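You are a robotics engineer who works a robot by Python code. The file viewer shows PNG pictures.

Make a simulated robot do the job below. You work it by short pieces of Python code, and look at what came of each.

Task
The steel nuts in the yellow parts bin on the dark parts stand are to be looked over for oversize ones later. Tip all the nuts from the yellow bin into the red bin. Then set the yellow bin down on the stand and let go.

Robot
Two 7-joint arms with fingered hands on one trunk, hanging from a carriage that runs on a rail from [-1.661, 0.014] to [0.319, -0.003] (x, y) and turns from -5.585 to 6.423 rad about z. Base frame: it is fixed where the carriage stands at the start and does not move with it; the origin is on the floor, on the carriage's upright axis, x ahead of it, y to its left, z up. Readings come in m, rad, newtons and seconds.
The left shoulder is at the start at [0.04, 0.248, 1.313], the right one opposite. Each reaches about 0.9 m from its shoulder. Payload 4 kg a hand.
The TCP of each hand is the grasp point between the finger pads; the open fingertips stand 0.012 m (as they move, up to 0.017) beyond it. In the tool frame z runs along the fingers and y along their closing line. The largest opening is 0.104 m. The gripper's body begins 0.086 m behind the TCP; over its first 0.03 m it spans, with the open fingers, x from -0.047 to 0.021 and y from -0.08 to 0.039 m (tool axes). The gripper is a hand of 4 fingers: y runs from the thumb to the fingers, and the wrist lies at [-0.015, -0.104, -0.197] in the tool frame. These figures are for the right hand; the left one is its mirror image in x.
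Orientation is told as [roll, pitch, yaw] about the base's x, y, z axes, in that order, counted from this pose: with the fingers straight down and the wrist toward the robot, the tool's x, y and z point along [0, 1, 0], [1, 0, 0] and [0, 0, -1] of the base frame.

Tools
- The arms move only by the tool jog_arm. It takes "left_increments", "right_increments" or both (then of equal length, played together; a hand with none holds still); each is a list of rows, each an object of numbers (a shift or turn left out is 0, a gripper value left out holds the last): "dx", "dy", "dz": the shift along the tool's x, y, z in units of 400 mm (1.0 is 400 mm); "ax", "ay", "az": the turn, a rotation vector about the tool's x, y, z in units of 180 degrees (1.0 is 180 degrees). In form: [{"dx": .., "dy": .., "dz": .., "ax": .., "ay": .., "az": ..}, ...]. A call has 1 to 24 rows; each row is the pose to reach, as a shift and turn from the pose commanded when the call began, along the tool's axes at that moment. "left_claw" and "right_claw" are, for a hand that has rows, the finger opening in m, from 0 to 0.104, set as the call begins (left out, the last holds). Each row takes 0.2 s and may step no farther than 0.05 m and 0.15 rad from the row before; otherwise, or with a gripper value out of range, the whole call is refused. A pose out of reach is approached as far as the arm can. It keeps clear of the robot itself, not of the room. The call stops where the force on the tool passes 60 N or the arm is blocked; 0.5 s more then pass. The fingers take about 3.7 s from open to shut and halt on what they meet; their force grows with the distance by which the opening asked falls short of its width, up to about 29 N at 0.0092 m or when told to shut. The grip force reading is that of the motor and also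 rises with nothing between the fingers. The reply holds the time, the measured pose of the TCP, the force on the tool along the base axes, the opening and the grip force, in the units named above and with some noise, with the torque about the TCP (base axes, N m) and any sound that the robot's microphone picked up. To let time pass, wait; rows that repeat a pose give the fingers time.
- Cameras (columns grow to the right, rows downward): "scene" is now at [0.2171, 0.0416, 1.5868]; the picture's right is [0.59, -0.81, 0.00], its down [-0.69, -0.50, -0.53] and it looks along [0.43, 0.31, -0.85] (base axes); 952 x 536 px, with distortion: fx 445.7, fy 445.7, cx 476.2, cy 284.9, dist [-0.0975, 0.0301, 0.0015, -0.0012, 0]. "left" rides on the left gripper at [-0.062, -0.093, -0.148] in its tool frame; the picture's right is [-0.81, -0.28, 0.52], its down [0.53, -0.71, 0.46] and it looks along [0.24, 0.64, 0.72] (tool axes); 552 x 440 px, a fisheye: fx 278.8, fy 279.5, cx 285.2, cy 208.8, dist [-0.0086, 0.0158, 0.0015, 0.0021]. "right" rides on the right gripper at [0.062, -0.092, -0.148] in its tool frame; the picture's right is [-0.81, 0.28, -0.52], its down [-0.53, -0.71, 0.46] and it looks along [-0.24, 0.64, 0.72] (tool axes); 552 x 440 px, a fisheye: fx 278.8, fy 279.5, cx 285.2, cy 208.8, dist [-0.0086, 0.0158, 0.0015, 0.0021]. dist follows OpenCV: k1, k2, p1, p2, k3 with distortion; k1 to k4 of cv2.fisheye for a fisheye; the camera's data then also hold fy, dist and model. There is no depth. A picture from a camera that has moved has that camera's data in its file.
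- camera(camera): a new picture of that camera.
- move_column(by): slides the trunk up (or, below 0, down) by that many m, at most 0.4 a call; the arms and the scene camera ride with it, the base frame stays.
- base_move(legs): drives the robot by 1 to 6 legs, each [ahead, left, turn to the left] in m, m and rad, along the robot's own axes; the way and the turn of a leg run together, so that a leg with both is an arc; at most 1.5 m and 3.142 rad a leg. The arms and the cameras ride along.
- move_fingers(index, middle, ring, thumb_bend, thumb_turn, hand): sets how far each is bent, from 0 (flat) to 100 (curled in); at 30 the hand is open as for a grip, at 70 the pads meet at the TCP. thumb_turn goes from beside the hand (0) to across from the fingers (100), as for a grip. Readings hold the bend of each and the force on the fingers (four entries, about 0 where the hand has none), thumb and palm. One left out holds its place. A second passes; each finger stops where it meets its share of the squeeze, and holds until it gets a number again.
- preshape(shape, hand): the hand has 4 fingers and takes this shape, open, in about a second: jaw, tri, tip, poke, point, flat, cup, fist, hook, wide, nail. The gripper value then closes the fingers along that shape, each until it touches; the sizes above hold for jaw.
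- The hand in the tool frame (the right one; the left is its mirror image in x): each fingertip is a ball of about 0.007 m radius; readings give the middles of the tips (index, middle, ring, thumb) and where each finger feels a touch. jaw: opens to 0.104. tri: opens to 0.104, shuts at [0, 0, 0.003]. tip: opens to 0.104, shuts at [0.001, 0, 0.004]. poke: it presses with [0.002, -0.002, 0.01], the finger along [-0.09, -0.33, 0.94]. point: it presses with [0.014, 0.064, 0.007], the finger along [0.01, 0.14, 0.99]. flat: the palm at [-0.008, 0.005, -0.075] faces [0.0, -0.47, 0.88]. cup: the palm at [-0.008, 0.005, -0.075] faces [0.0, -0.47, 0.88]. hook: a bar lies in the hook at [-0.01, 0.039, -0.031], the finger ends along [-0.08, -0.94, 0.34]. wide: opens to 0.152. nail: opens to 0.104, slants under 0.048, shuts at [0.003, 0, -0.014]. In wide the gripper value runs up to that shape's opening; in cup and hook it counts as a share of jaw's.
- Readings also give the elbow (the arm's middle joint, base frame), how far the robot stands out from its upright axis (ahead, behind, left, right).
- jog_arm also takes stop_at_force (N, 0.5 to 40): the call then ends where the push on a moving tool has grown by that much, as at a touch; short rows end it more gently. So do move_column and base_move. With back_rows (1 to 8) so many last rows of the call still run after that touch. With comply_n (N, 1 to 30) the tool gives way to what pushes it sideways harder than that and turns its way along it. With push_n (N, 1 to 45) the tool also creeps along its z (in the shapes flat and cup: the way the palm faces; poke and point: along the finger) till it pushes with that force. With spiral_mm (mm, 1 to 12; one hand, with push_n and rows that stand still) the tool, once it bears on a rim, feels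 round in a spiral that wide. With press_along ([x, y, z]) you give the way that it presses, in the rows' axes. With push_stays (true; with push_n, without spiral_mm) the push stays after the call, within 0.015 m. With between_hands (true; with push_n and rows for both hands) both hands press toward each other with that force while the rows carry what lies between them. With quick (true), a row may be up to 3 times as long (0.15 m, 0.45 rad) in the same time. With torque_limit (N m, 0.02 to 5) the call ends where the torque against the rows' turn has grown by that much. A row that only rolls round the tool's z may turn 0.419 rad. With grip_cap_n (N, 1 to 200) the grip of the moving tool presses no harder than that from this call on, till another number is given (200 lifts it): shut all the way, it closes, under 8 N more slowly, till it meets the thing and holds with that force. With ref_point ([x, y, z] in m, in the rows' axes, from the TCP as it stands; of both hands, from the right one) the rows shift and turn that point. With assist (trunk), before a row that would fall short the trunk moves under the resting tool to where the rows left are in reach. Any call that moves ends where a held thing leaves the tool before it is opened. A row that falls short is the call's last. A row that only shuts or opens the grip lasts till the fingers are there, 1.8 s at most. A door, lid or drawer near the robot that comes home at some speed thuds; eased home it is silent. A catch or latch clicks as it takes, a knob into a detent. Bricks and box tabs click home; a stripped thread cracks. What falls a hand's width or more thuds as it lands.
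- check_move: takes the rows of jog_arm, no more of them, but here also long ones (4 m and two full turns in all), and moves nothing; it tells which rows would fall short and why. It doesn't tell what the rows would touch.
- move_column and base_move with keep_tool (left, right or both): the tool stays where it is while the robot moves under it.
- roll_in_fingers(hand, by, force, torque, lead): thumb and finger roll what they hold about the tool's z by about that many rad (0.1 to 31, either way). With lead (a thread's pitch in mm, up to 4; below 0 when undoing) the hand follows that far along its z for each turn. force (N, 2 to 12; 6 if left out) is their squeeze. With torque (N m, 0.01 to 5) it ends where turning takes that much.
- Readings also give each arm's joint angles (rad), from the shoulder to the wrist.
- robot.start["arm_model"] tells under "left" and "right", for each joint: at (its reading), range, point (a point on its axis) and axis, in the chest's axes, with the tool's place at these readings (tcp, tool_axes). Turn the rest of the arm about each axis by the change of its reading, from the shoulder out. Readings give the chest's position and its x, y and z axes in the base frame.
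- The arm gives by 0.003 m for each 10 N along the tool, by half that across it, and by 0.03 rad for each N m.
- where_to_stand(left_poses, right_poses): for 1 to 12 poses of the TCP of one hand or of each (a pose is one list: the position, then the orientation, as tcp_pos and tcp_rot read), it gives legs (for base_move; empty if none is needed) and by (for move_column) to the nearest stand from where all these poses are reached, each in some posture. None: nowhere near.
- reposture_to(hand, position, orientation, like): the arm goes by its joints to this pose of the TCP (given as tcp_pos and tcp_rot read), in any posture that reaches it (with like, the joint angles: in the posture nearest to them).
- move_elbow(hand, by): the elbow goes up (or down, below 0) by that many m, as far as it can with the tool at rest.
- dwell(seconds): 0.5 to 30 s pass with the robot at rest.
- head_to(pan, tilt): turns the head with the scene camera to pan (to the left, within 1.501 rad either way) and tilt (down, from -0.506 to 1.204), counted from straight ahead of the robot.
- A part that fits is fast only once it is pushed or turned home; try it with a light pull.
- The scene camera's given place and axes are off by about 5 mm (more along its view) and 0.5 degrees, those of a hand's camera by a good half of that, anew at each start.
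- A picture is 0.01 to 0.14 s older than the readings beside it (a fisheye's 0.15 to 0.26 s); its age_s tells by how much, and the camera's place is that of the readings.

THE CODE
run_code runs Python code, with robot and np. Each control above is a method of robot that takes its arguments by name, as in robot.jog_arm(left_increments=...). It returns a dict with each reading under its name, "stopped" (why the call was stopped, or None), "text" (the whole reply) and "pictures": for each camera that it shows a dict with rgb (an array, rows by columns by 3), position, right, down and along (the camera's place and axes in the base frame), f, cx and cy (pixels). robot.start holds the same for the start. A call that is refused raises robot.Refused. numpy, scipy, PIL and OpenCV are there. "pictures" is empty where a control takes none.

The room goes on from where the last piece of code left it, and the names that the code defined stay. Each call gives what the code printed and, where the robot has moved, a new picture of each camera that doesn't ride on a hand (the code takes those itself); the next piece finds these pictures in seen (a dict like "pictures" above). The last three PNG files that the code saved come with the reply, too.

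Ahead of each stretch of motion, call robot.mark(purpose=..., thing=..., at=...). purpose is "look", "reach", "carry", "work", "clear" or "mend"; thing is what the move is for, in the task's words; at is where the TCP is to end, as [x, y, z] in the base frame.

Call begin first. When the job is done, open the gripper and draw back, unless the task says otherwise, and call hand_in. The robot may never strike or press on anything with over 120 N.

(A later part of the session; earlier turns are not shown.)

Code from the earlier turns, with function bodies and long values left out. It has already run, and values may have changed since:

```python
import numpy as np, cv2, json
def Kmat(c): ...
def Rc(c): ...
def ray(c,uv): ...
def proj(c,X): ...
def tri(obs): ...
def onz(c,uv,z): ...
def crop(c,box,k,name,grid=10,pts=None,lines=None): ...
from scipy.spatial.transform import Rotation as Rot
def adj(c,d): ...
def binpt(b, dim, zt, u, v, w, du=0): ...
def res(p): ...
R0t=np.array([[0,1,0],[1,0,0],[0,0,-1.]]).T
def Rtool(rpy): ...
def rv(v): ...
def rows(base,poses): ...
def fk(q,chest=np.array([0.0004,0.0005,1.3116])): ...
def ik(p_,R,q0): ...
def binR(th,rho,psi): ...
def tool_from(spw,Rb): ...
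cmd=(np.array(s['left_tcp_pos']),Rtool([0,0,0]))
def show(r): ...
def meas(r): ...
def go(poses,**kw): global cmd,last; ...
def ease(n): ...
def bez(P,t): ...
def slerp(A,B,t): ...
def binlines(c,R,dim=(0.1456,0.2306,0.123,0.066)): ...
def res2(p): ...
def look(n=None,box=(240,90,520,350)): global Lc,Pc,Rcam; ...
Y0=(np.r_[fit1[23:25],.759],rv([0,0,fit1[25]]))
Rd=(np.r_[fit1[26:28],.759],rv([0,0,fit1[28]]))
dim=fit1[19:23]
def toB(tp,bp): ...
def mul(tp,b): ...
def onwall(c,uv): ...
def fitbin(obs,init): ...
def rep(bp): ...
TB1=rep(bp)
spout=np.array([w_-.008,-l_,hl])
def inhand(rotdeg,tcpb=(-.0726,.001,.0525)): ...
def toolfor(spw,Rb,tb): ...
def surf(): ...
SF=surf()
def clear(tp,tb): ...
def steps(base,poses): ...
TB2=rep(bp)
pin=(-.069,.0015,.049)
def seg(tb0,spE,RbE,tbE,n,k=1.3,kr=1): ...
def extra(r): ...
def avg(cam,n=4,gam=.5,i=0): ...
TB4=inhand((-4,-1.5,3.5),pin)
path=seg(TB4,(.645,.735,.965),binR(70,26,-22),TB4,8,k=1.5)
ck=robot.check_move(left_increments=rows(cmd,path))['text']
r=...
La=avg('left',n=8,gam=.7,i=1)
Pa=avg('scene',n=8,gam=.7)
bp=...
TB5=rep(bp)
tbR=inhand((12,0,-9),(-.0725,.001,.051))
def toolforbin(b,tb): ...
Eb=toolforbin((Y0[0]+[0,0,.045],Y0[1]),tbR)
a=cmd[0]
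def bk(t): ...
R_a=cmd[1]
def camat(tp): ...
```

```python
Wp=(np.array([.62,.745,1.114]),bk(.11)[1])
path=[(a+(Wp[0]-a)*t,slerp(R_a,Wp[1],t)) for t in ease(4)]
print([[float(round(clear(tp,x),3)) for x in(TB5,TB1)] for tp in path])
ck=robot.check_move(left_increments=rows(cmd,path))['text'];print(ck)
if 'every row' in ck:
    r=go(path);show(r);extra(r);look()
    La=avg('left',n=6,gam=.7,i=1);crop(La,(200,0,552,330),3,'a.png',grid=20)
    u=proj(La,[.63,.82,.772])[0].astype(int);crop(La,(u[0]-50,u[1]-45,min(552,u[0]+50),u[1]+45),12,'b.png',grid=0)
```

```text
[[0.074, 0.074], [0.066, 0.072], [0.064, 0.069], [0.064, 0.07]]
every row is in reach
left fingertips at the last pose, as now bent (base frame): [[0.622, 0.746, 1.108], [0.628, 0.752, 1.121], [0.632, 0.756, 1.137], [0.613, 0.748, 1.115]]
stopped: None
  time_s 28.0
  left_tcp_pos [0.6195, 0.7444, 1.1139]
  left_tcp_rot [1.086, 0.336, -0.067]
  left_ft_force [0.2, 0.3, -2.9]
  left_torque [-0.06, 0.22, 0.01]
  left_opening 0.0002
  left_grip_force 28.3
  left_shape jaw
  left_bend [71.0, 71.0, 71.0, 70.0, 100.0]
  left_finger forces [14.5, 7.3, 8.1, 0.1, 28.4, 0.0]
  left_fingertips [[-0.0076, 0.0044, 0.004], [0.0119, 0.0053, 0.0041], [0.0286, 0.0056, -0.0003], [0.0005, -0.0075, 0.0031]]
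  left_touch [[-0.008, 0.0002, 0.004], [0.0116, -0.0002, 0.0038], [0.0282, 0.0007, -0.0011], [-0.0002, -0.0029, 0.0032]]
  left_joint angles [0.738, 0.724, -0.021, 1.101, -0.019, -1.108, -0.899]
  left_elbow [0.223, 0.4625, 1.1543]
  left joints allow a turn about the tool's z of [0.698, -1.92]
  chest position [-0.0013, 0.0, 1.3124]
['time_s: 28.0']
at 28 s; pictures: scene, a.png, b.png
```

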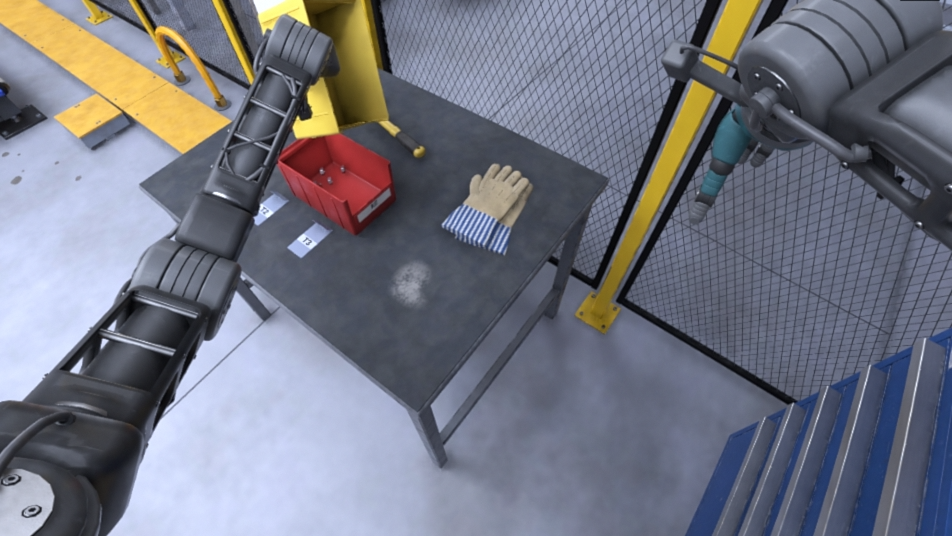

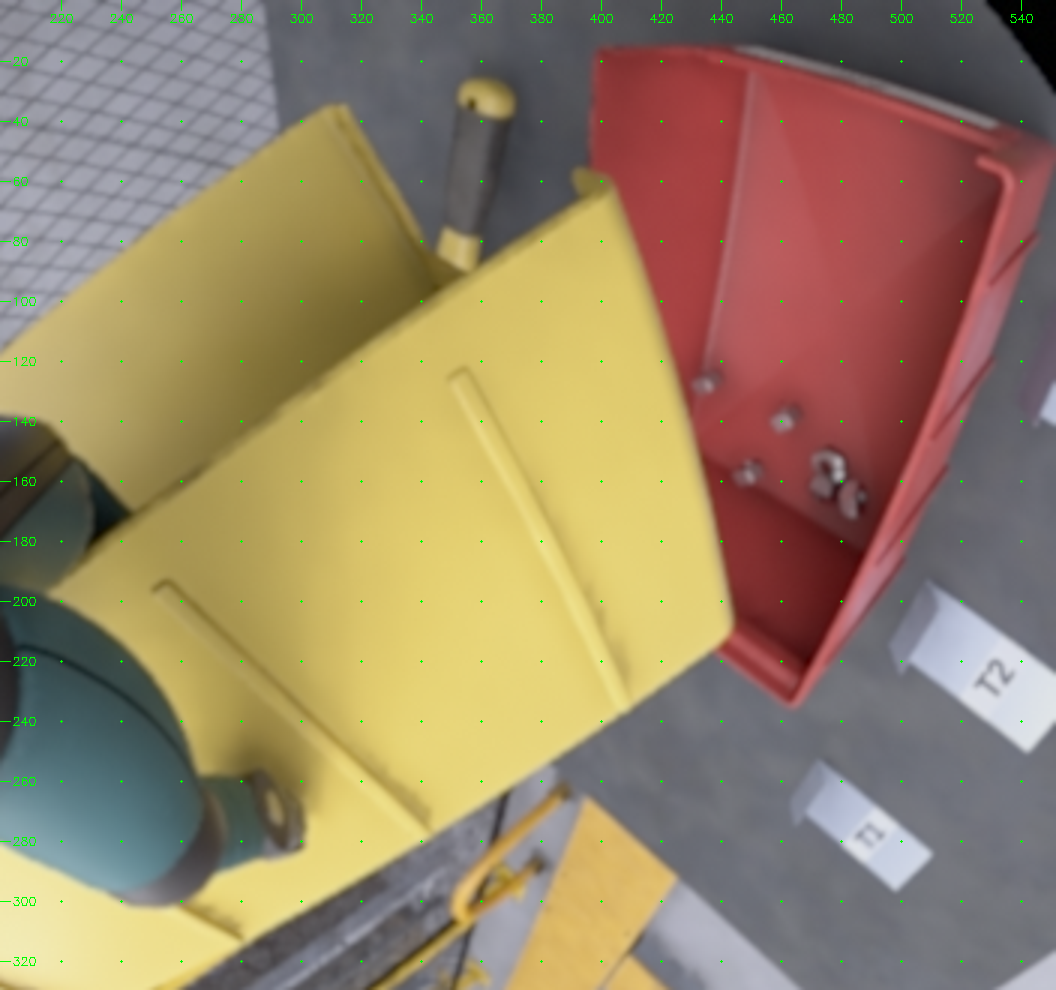

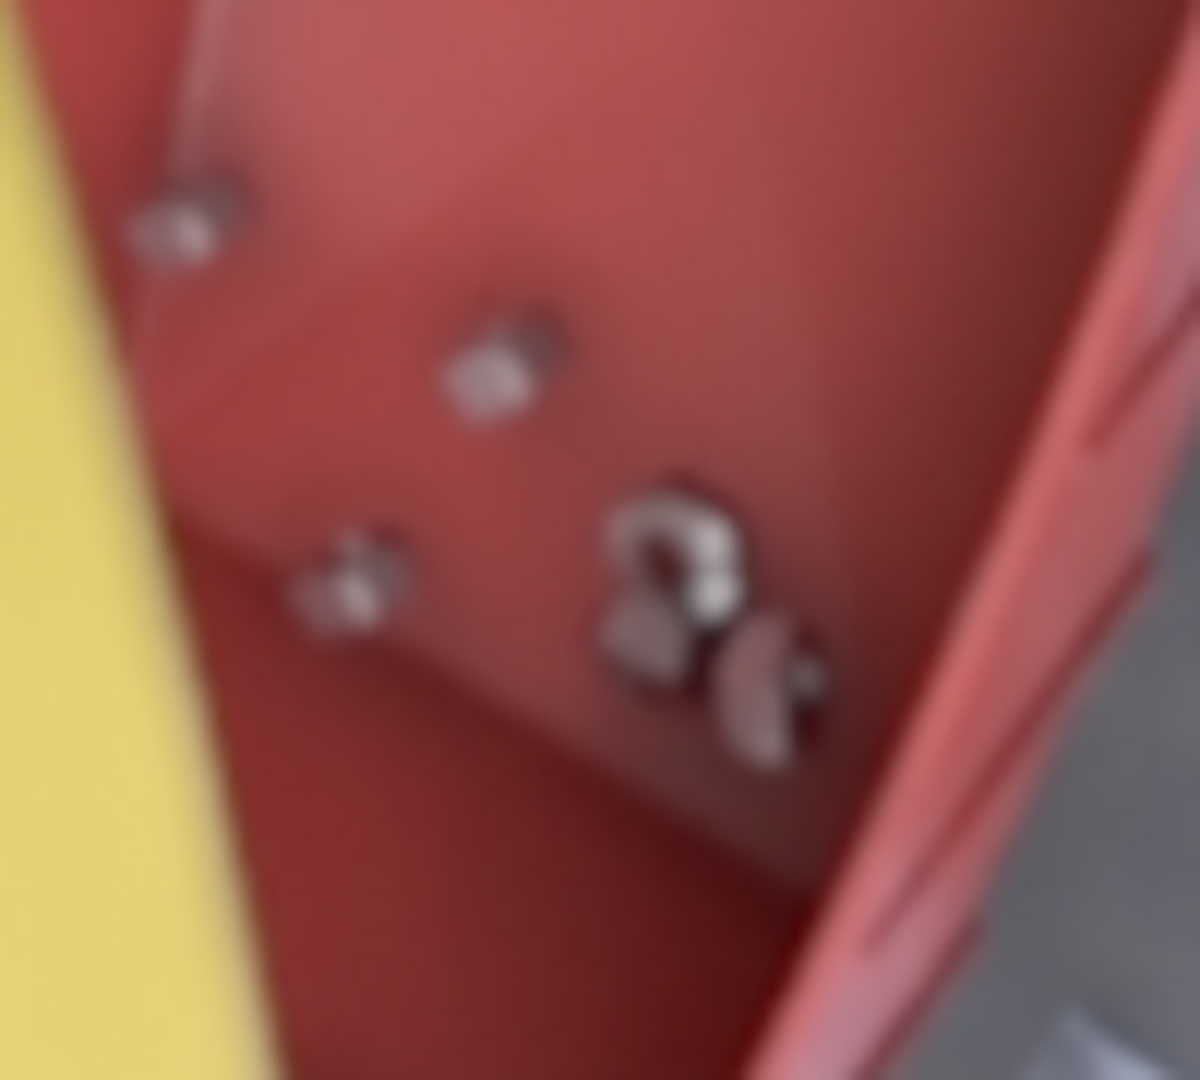

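```python
a,R_a=cmd
path=[(bez([a,[.60,.63,1.11],[.505,.45,1.03],Eb[0]],t),slerp(R_a,Eb[1],min(1,t/.93))) for t in ease(18)]
print(steps(cmd,path),[float(round(min(clear(tp,x) for tp in path),3)) for x in(TB5,TB1,inhand((22,0,-11)))])
ck=robot.check_move(left_increments=rows(cmd,path))['text'];print(ck)
if 'every row' in ck:
    robot.mark(purpose='carry',thing='yellow bin',at=[.492,.457,.81])
    r=go(path);show(r);extra(r);look()
    ln=binlines(*mul(meas(r),tbR),dim)
    crop(Lc,(100,0,500,360),3,'a.png',grid=20,lines=ln)
    crop(Pc,(300,150,500,340),6,'b.png',grid=10,lines=ln)
```

```text
[0.0322 0.0881] [0.044, 0.035, 0.018]
every row is in reach
left fingertips at the last pose, as now bent (base frame): [[0.496, 0.448, 0.852], [0.5, 0.467, 0.852], [0.502, 0.483, 0.857], [0.486, 0.457, 0.851]]
stopped: None
  time_s 32.8
  left_tcp_pos [0.4934, 0.4549, 0.8548]
  left_tcp_rot [0.016, -0.206, -0.171]
  left_ft_force [0.2, -0.1, -3.0]
  left_torque [-0.02, 0.22, 0.0]
  left_opening 0.0002
  left_grip_force 29.2
  left_shape jaw
  left_bend [70.0, 71.0, 72.0, 70.0, 100.0]
  left_finger forces [17.3, 6.3, 2.9, 0.0, 26.3, 0.0]
  left_fingertips [[-0.0044, 0.007, 0.005], [0.0119, 0.0036, 0.0026], [0.0269, 0.0018, -0.0016], [0.0001, -0.0065, 0.002]]
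  left_touch [[-0.0049, 0.0023, 0.0027], [0.0106, 0.0005, 0.0015], [0.026, -0.0028, -0.0023], [0.0001, -0.0015, 0.0029]]
  left_joint angles [-0.094, 0.237, 0.48, 1.712, 0.764, -1.03, -0.709]
  left_elbow [0.0397, 0.3372, 0.9985]
  left joints allow a turn about the tool's z of [2.967, -0.873]
  chest position [-0.0009, -0.0003, 1.3123]
['time_s: 32.8']
at 33 s; pictures: scene, a.png, b.png
```

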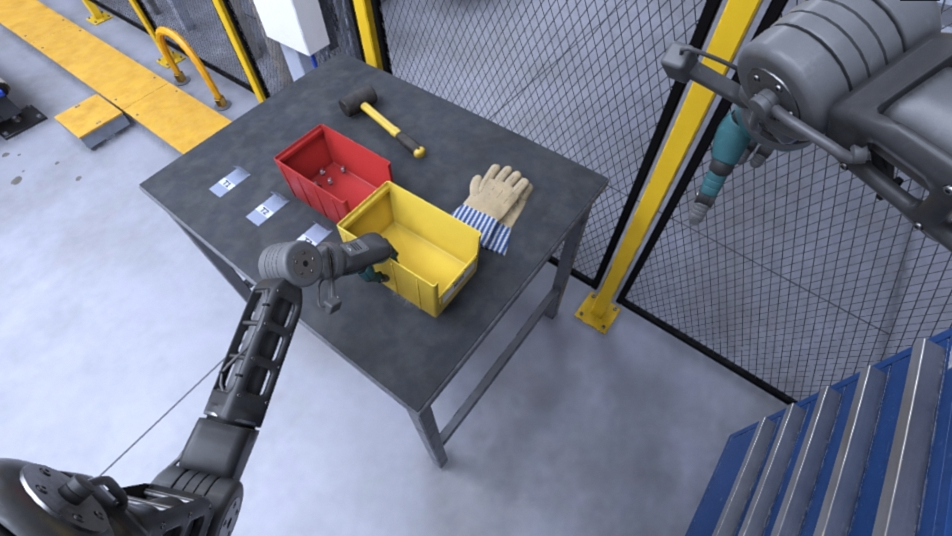

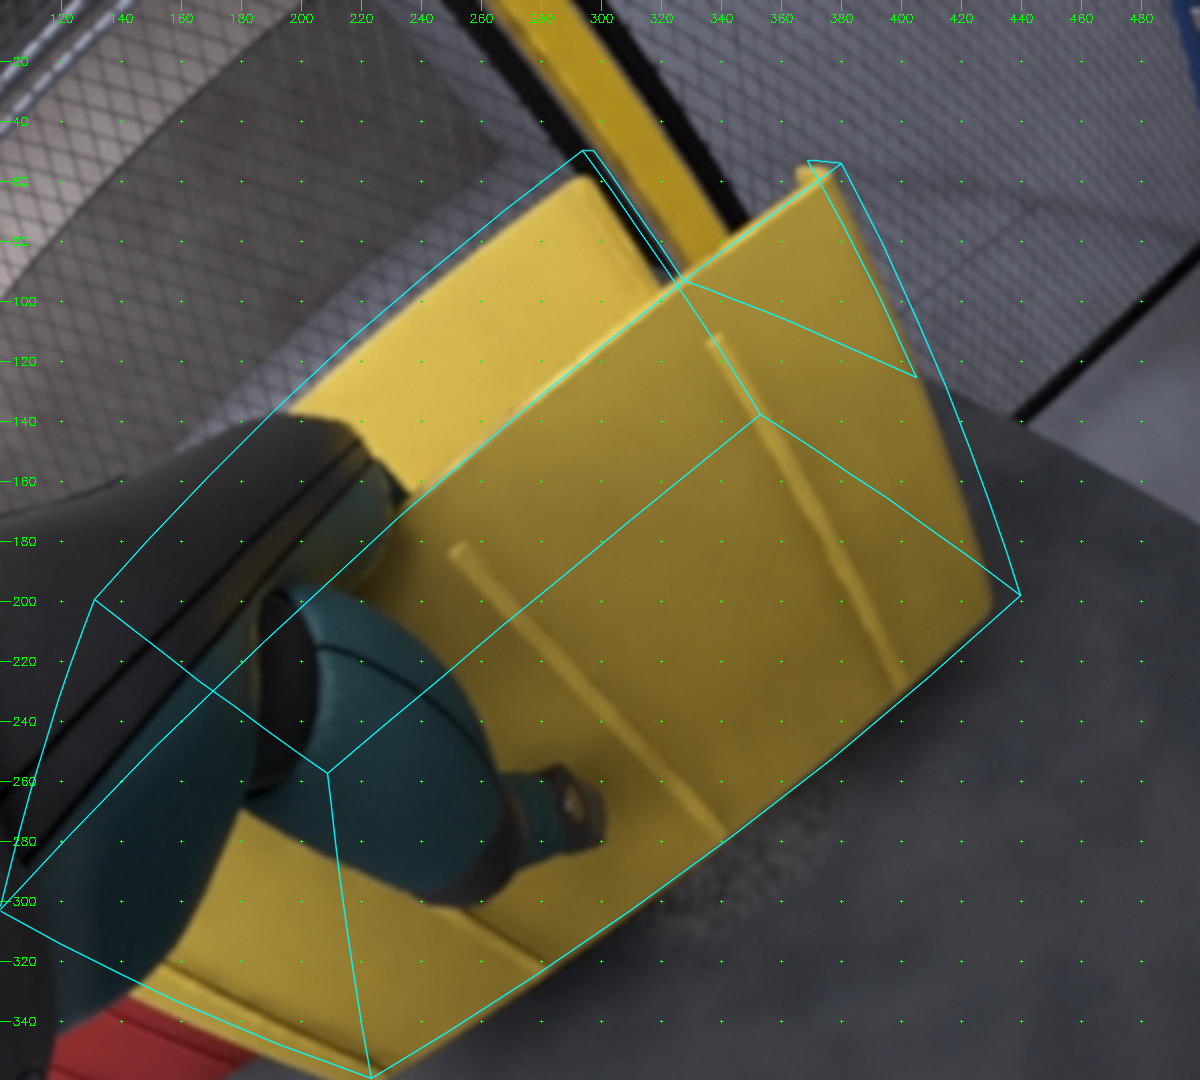

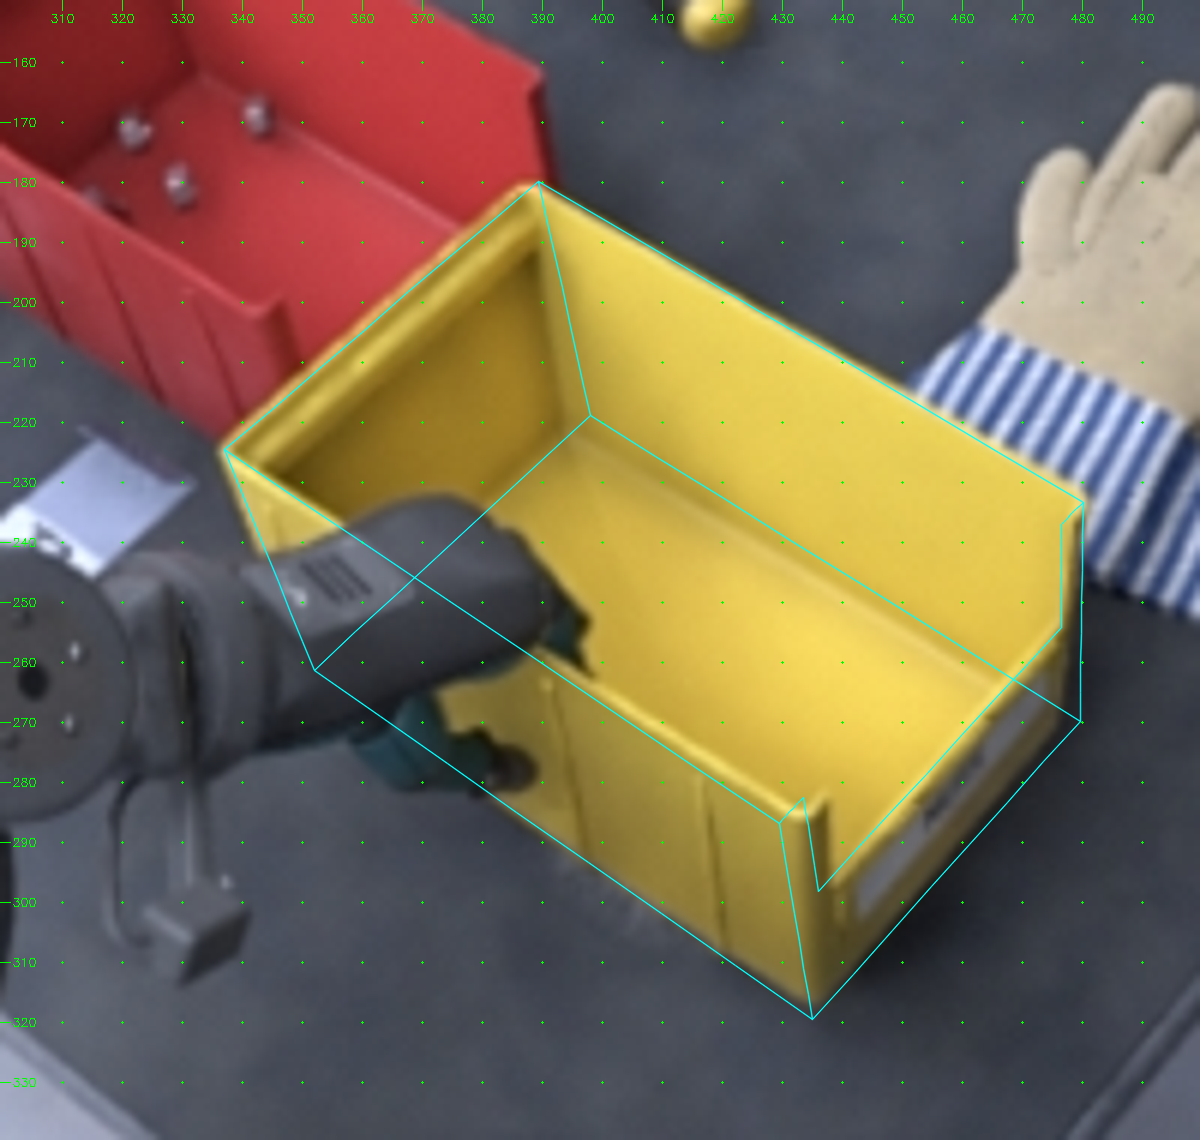

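```python
bp=fitbin([(Pc,'BFT',(388,180.5)),(Pc,'BNT',(337,225)),(Pc,'FFT',(480,233)),(Pc,'FNT',(433.5,285.5)),(Pc,'FNB',(435.5,317.5)),(Lc,'FFT',(294.5,58)),(Lc,'FNT',(375,57)),(Lc,'FNB',(430,201)),(Lc,'r1',(251.5,183.5)),(Lc,'r2',(337,113.5))],mul(meas(r),tbR))
TB6=rep(bp)
G=toolforbin((Y0[0]+[0,0,-.005],Y0[1]),TB6);a,R_a=cmd;print(G[0])
path=[(a+(G[0]-a)*t,slerp(R_a,G[1],min(1,t/.7))) for t in (.15,.3,.45,.6,.72,.8,.86,.91,.96,1)]
r=go(path,stop_at_force=4);show(r);extra(r);look()
ln=binlines(*Y0,dim)
crop(Lc,(100,0,500,360),3,'a.png',grid=0,lines=ln)
crop(Pc,(300,150,500,340),6,'b.png',grid=0,lines=ln)
```

```text
res [ 0.3 -0.5  0.4 -1.2  1.  -0.5 -0.1 -0.7 -0.2 -1.  -1.1  1.1  0.7 -0.   1.1 -0.6 -0.9  0.4  1.1  0.1]
bin [0.5652 0.4572 0.8005] rpy [1.5681 2.4668 1.3044] g in bin [ 0.043  -0.0273 -0.9987]
   FFT [0.646 0.34  0.917]
   FNT [0.5   0.337 0.924]
   BFT [0.641 0.571 0.924]
   BNT [0.495 0.568 0.93 ]
   FNB [0.498 0.343 0.8  ]
   BNB [0.493 0.568 0.807]
   FFB [0.638 0.346 0.794]
   BFB [0.633 0.571 0.801]
   LF [0.633 0.341 0.863]
   LN [0.509 0.339 0.868]
   r1 [0.495 0.436 0.914]
   r2 [0.497 0.375 0.912]
in-hand rot (tool axes, deg) [ 14.4613   1.5665 -10.8985] tcp in bin [-0.0741  0.0007  0.0512]
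[0.4906 0.4564 0.8052]
stopped: stopped in row 9 (left hand): the force on the tool changed by as much as was asked; the commanded pose now lies on the row's line, as far along as the tool got
  time_s 35.5
  left_tcp_pos [0.4914, 0.4559, 0.8137]
  left_tcp_rot [0.002, -0.252, -0.205]
  left_ft_force [0.0, 0.1, -1.4]
  left_torque [0.04, 0.1, 0.0]
  left_opening 0.0002
  left_grip_force 29.6
  left_shape jaw
  left_bend [70.0, 71.0, 71.0, 70.0, 100.0]
  left_finger forces [17.8, 7.0, 2.9, 0.1, 27.9, 0.0]
  left_fingertips [[-0.0063, 0.0058, 0.004], [0.0119, 0.0036, 0.0026], [0.0267, 0.0035, -0.0008], [0.0001, -0.0065, 0.002]]
  left_touch [[-0.0067, 0.002, 0.0029], [0.0102, 0.0005, 0.0022], [0.0256, -0.0021, -0.0017], [-0.0001, -0.0022, 0.0026]]
  left_joint angles [-0.105, 0.237, 0.475, 1.58, 0.908, -0.923, -0.883]
  left_elbow [0.0344, 0.3393, 1.0042]
  left joints allow a turn about the tool's z of [2.793, -0.698]
  chest position [-0.0009, -0.0002, 1.3122]
['time_s: 35.5', "stopped in row 9 (left hand): the force on the tool changed by as much as was asked; the commanded pose now lies on the row's line, as far along as the tool got"]
at 36 s; pictures: scene, a.png, b.png
```

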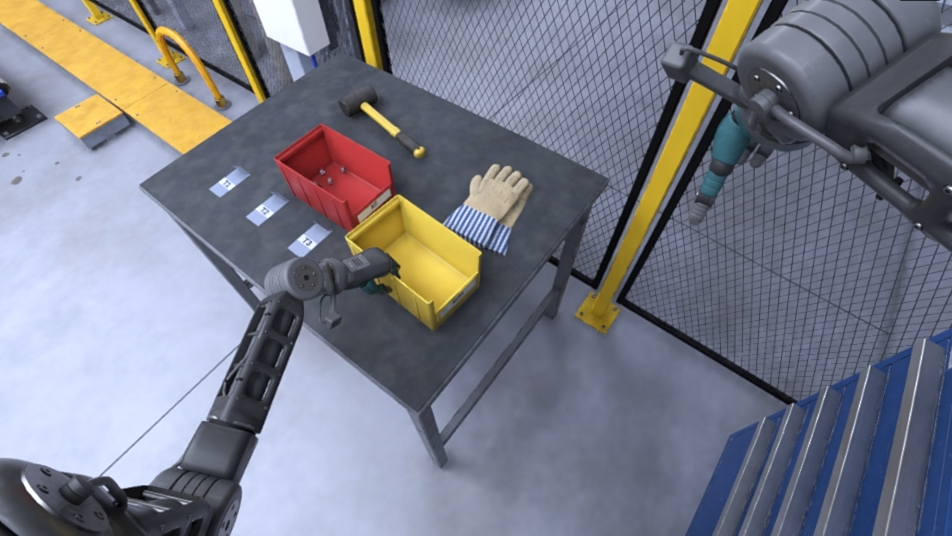

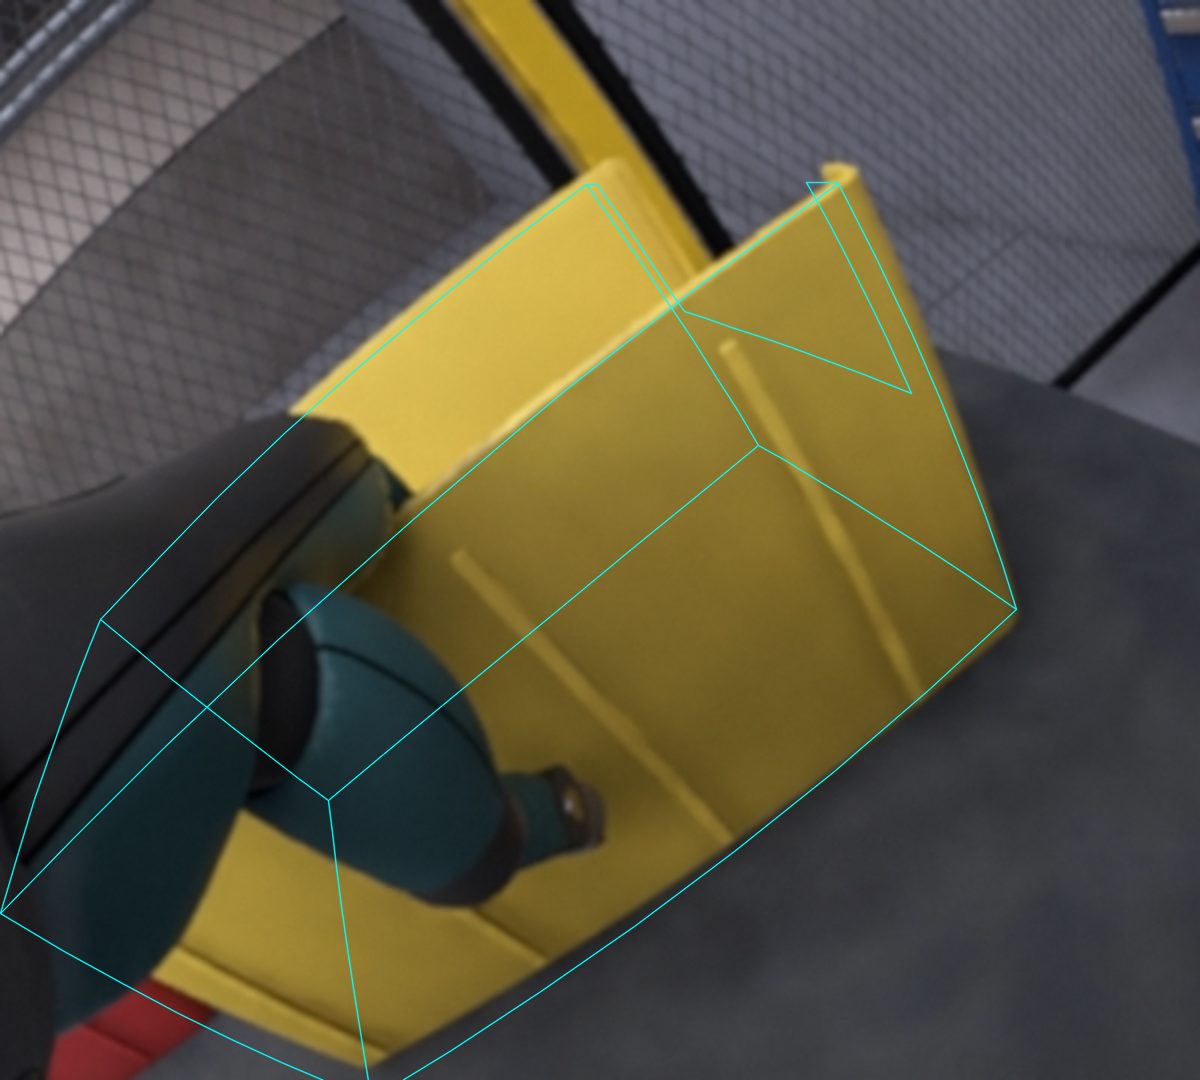

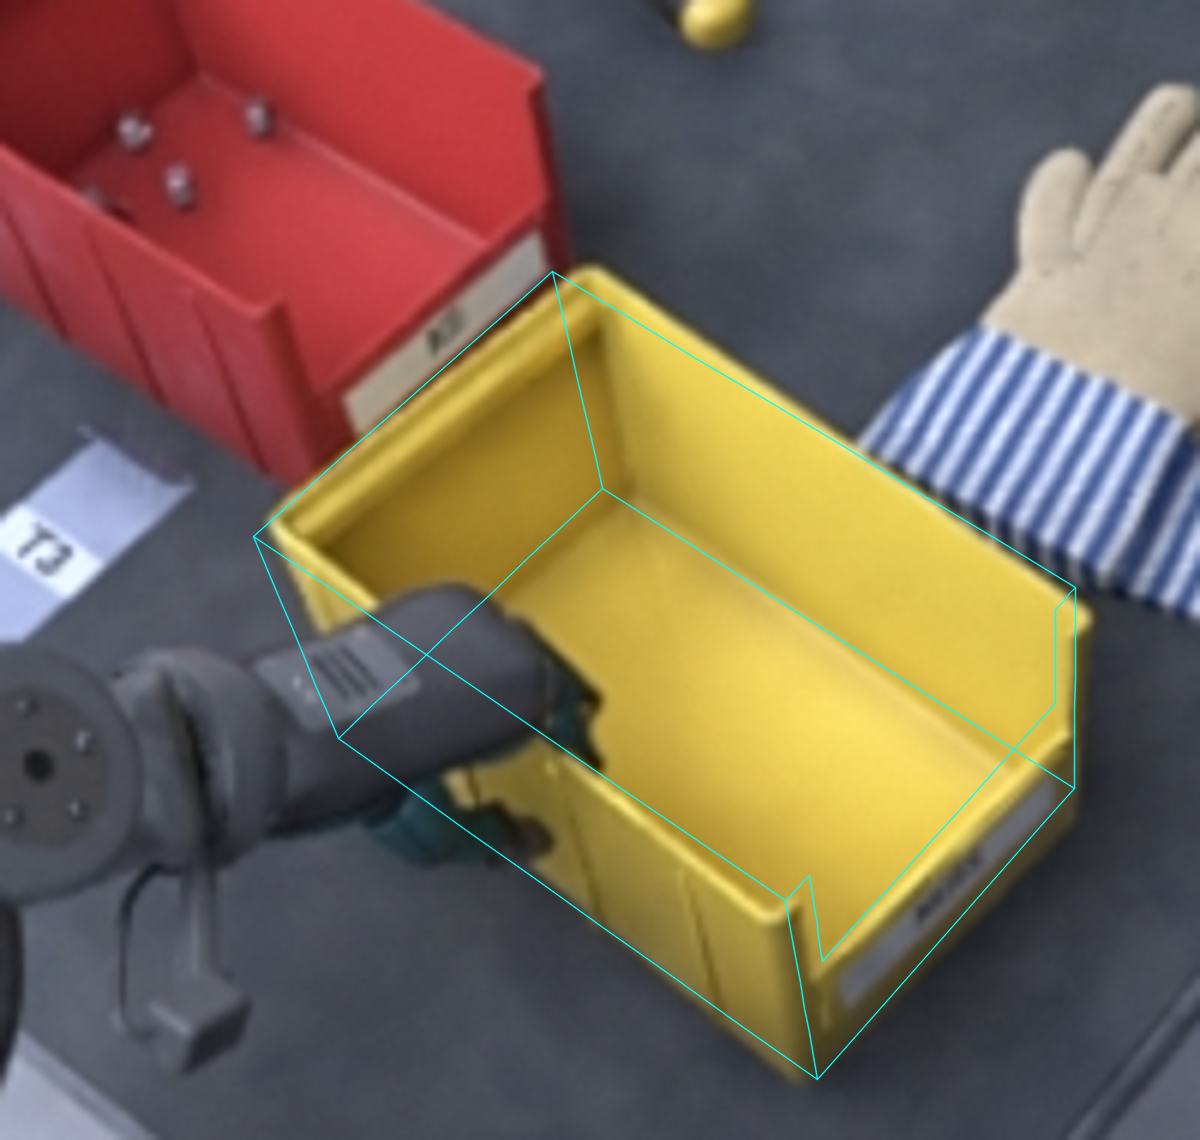

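```python
cmd=(meas(r)[0],G[1])
r=go([(cmd[0]+[0,0,-.003],G[1])]);print(r['left_ft_force'],r['left_torque'],r['stopped'])
end=np.array([.40,.46,1.08])
robot.mark(purpose='clear',thing='yellow bin',at=end.tolist())
r=go([cmd],left_claw=0.045);show(r)
if r['left_opening']>.035 and max(r['left_finger forces'])<1:
    a,R_a=cmd
    path=[(bez([a,a+[0,0,.12],a+[0,0,.2],end],t),slerp(R_a,Rtool([0,0,0]),t)) for t in ease(11)]
    r=go(path);show(r);extra(r)
look()
crop(Lc,(0,0,552,440),2,'a.png',grid=0)
crop(Pc,(250,100,550,340),4,'b.png',grid=0,lines=binlines(*Y0,dim)+binlines(*Rd,dim))
```

```text
[-3.2, -1.0, 2.9] [0.02, 0.07, -0.01] None
stopped: None
  time_s 38.3
  left_tcp_pos [0.491, 0.4557, 0.8134]
  left_tcp_rot [-0.004, -0.254, -0.204]
  left_ft_force [-0.6, 0.0, -0.7]
  left_mean force [-0.12, -0.14, -0.16]
  left_torque [0.03, 0.0, 0.0]
  left_opening 0.0451
  left_grip_force 0.1
  left_shape jaw
  left_bend [53.0, 53.0, 53.0, 50.0, 100.0]
  left_finger forces [0.1, 0.0, 0.0, 0.0, 0.0, 0.1]
  left_fingertips [[-0.0064, 0.0288, 0.0046], [0.0112, 0.0288, 0.0032], [0.0269, 0.0299, 0.0006], [-0.0004, -0.0314, 0.0028]]
  left_joint angles [-0.105, 0.239, 0.475, 1.578, 0.911, -0.925, -0.881]
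  left_elbow [0.0342, 0.3381, 0.9992]
  left joints allow a turn about the tool's z of [2.793, -0.698]
  chest position [-0.0009, -0.0002, 1.3123]
stopped: None
  time_s 40.9
  left_tcp_pos [0.3999, 0.4615, 1.0795]
  left_tcp_rot [0.002, -0.003, -0.002]
  left_ft_force [-0.9, 0.1, 0.0]
  left_torque [0.0, -0.01, 0.02]
  left_opening 0.0451
  left_grip_force 0.0
  left_shape jaw
  left_bend [53.0, 53.0, 53.0, 51.0, 100.0]
  left_finger forces [0.1, 0.0, 0.0, 0.0, 0.1, 0.0]
  left_fingertips [[-0.0064, 0.0288, 0.0046], [0.0112, 0.0288, 0.0032], [0.0269, 0.0299, 0.0006], [-0.0004, -0.0314, 0.0028]]
  left_joint angles [-0.049, 0.463, 0.642, 2.265, 0.737, -1.773, -0.131]
  left_elbow [0.0519, 0.4091, 1.0339]
  left joints allow a turn about the tool's z of [3.491, -0.873]
  chest position [-0.0009, 0.0002, 1.3123]
['time_s: 40.9']
at 41 s; pictures: scene, a.png, b.png
```

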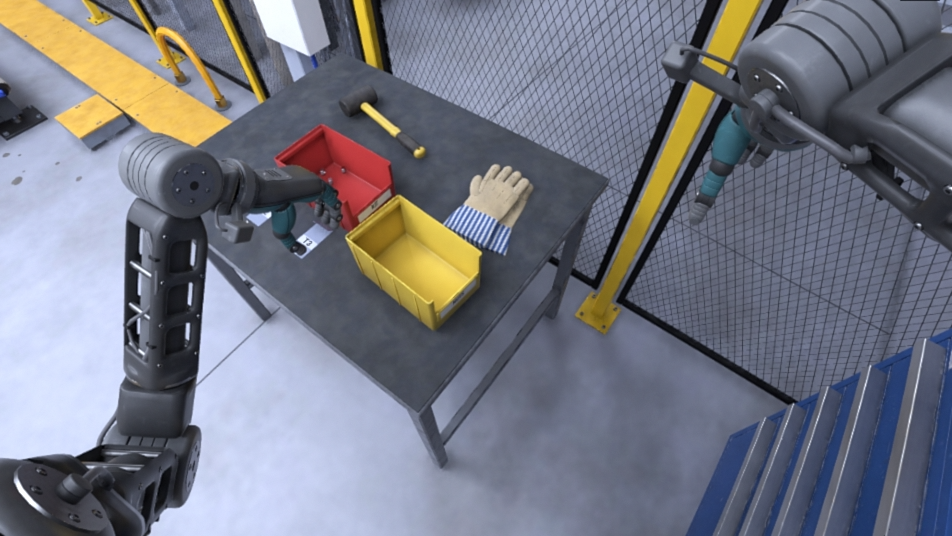

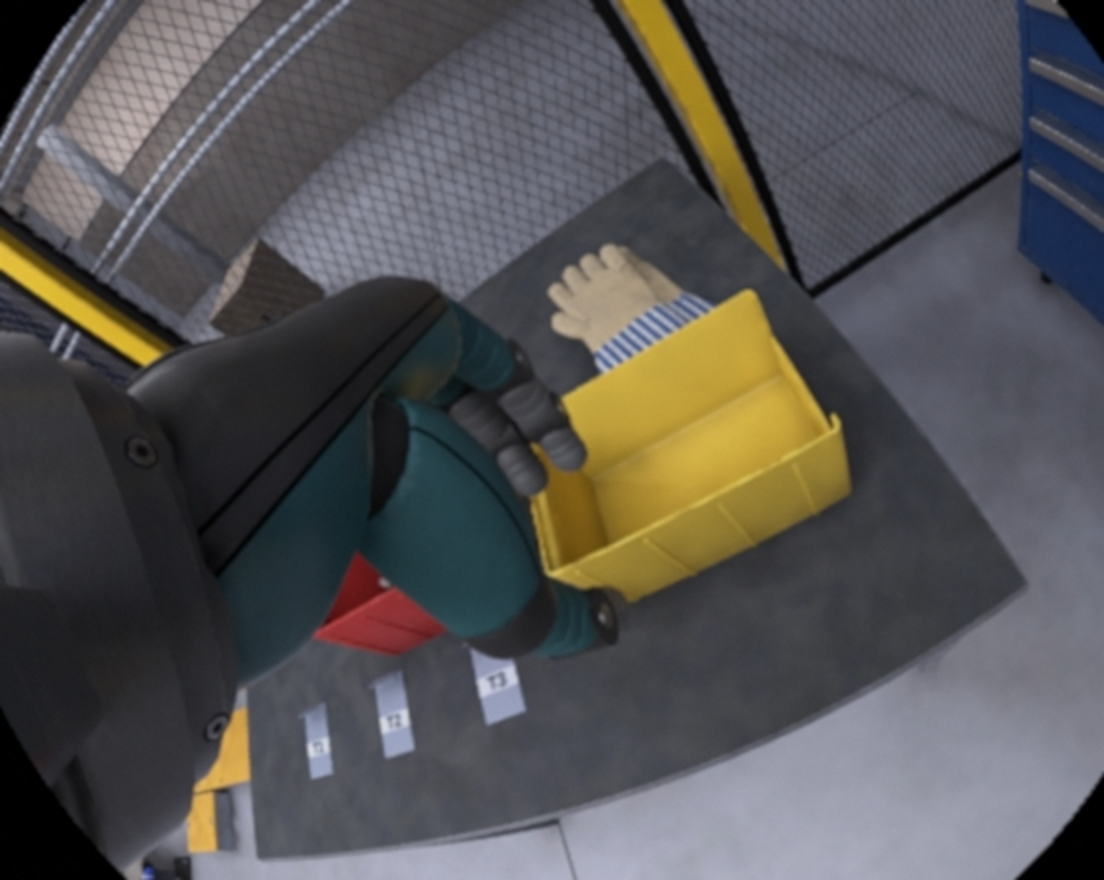

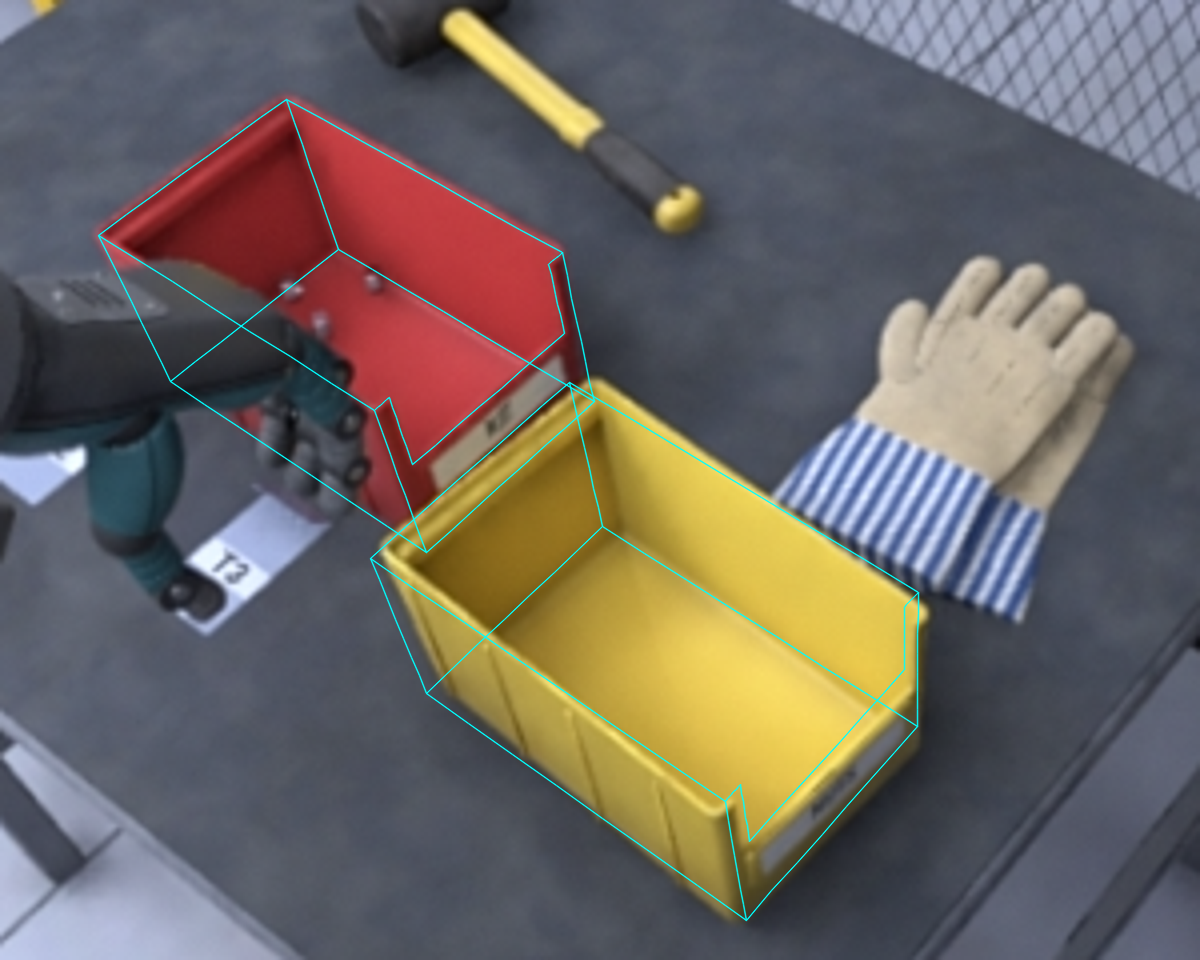

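Request:
hand_in()

```text
Handed in.
```

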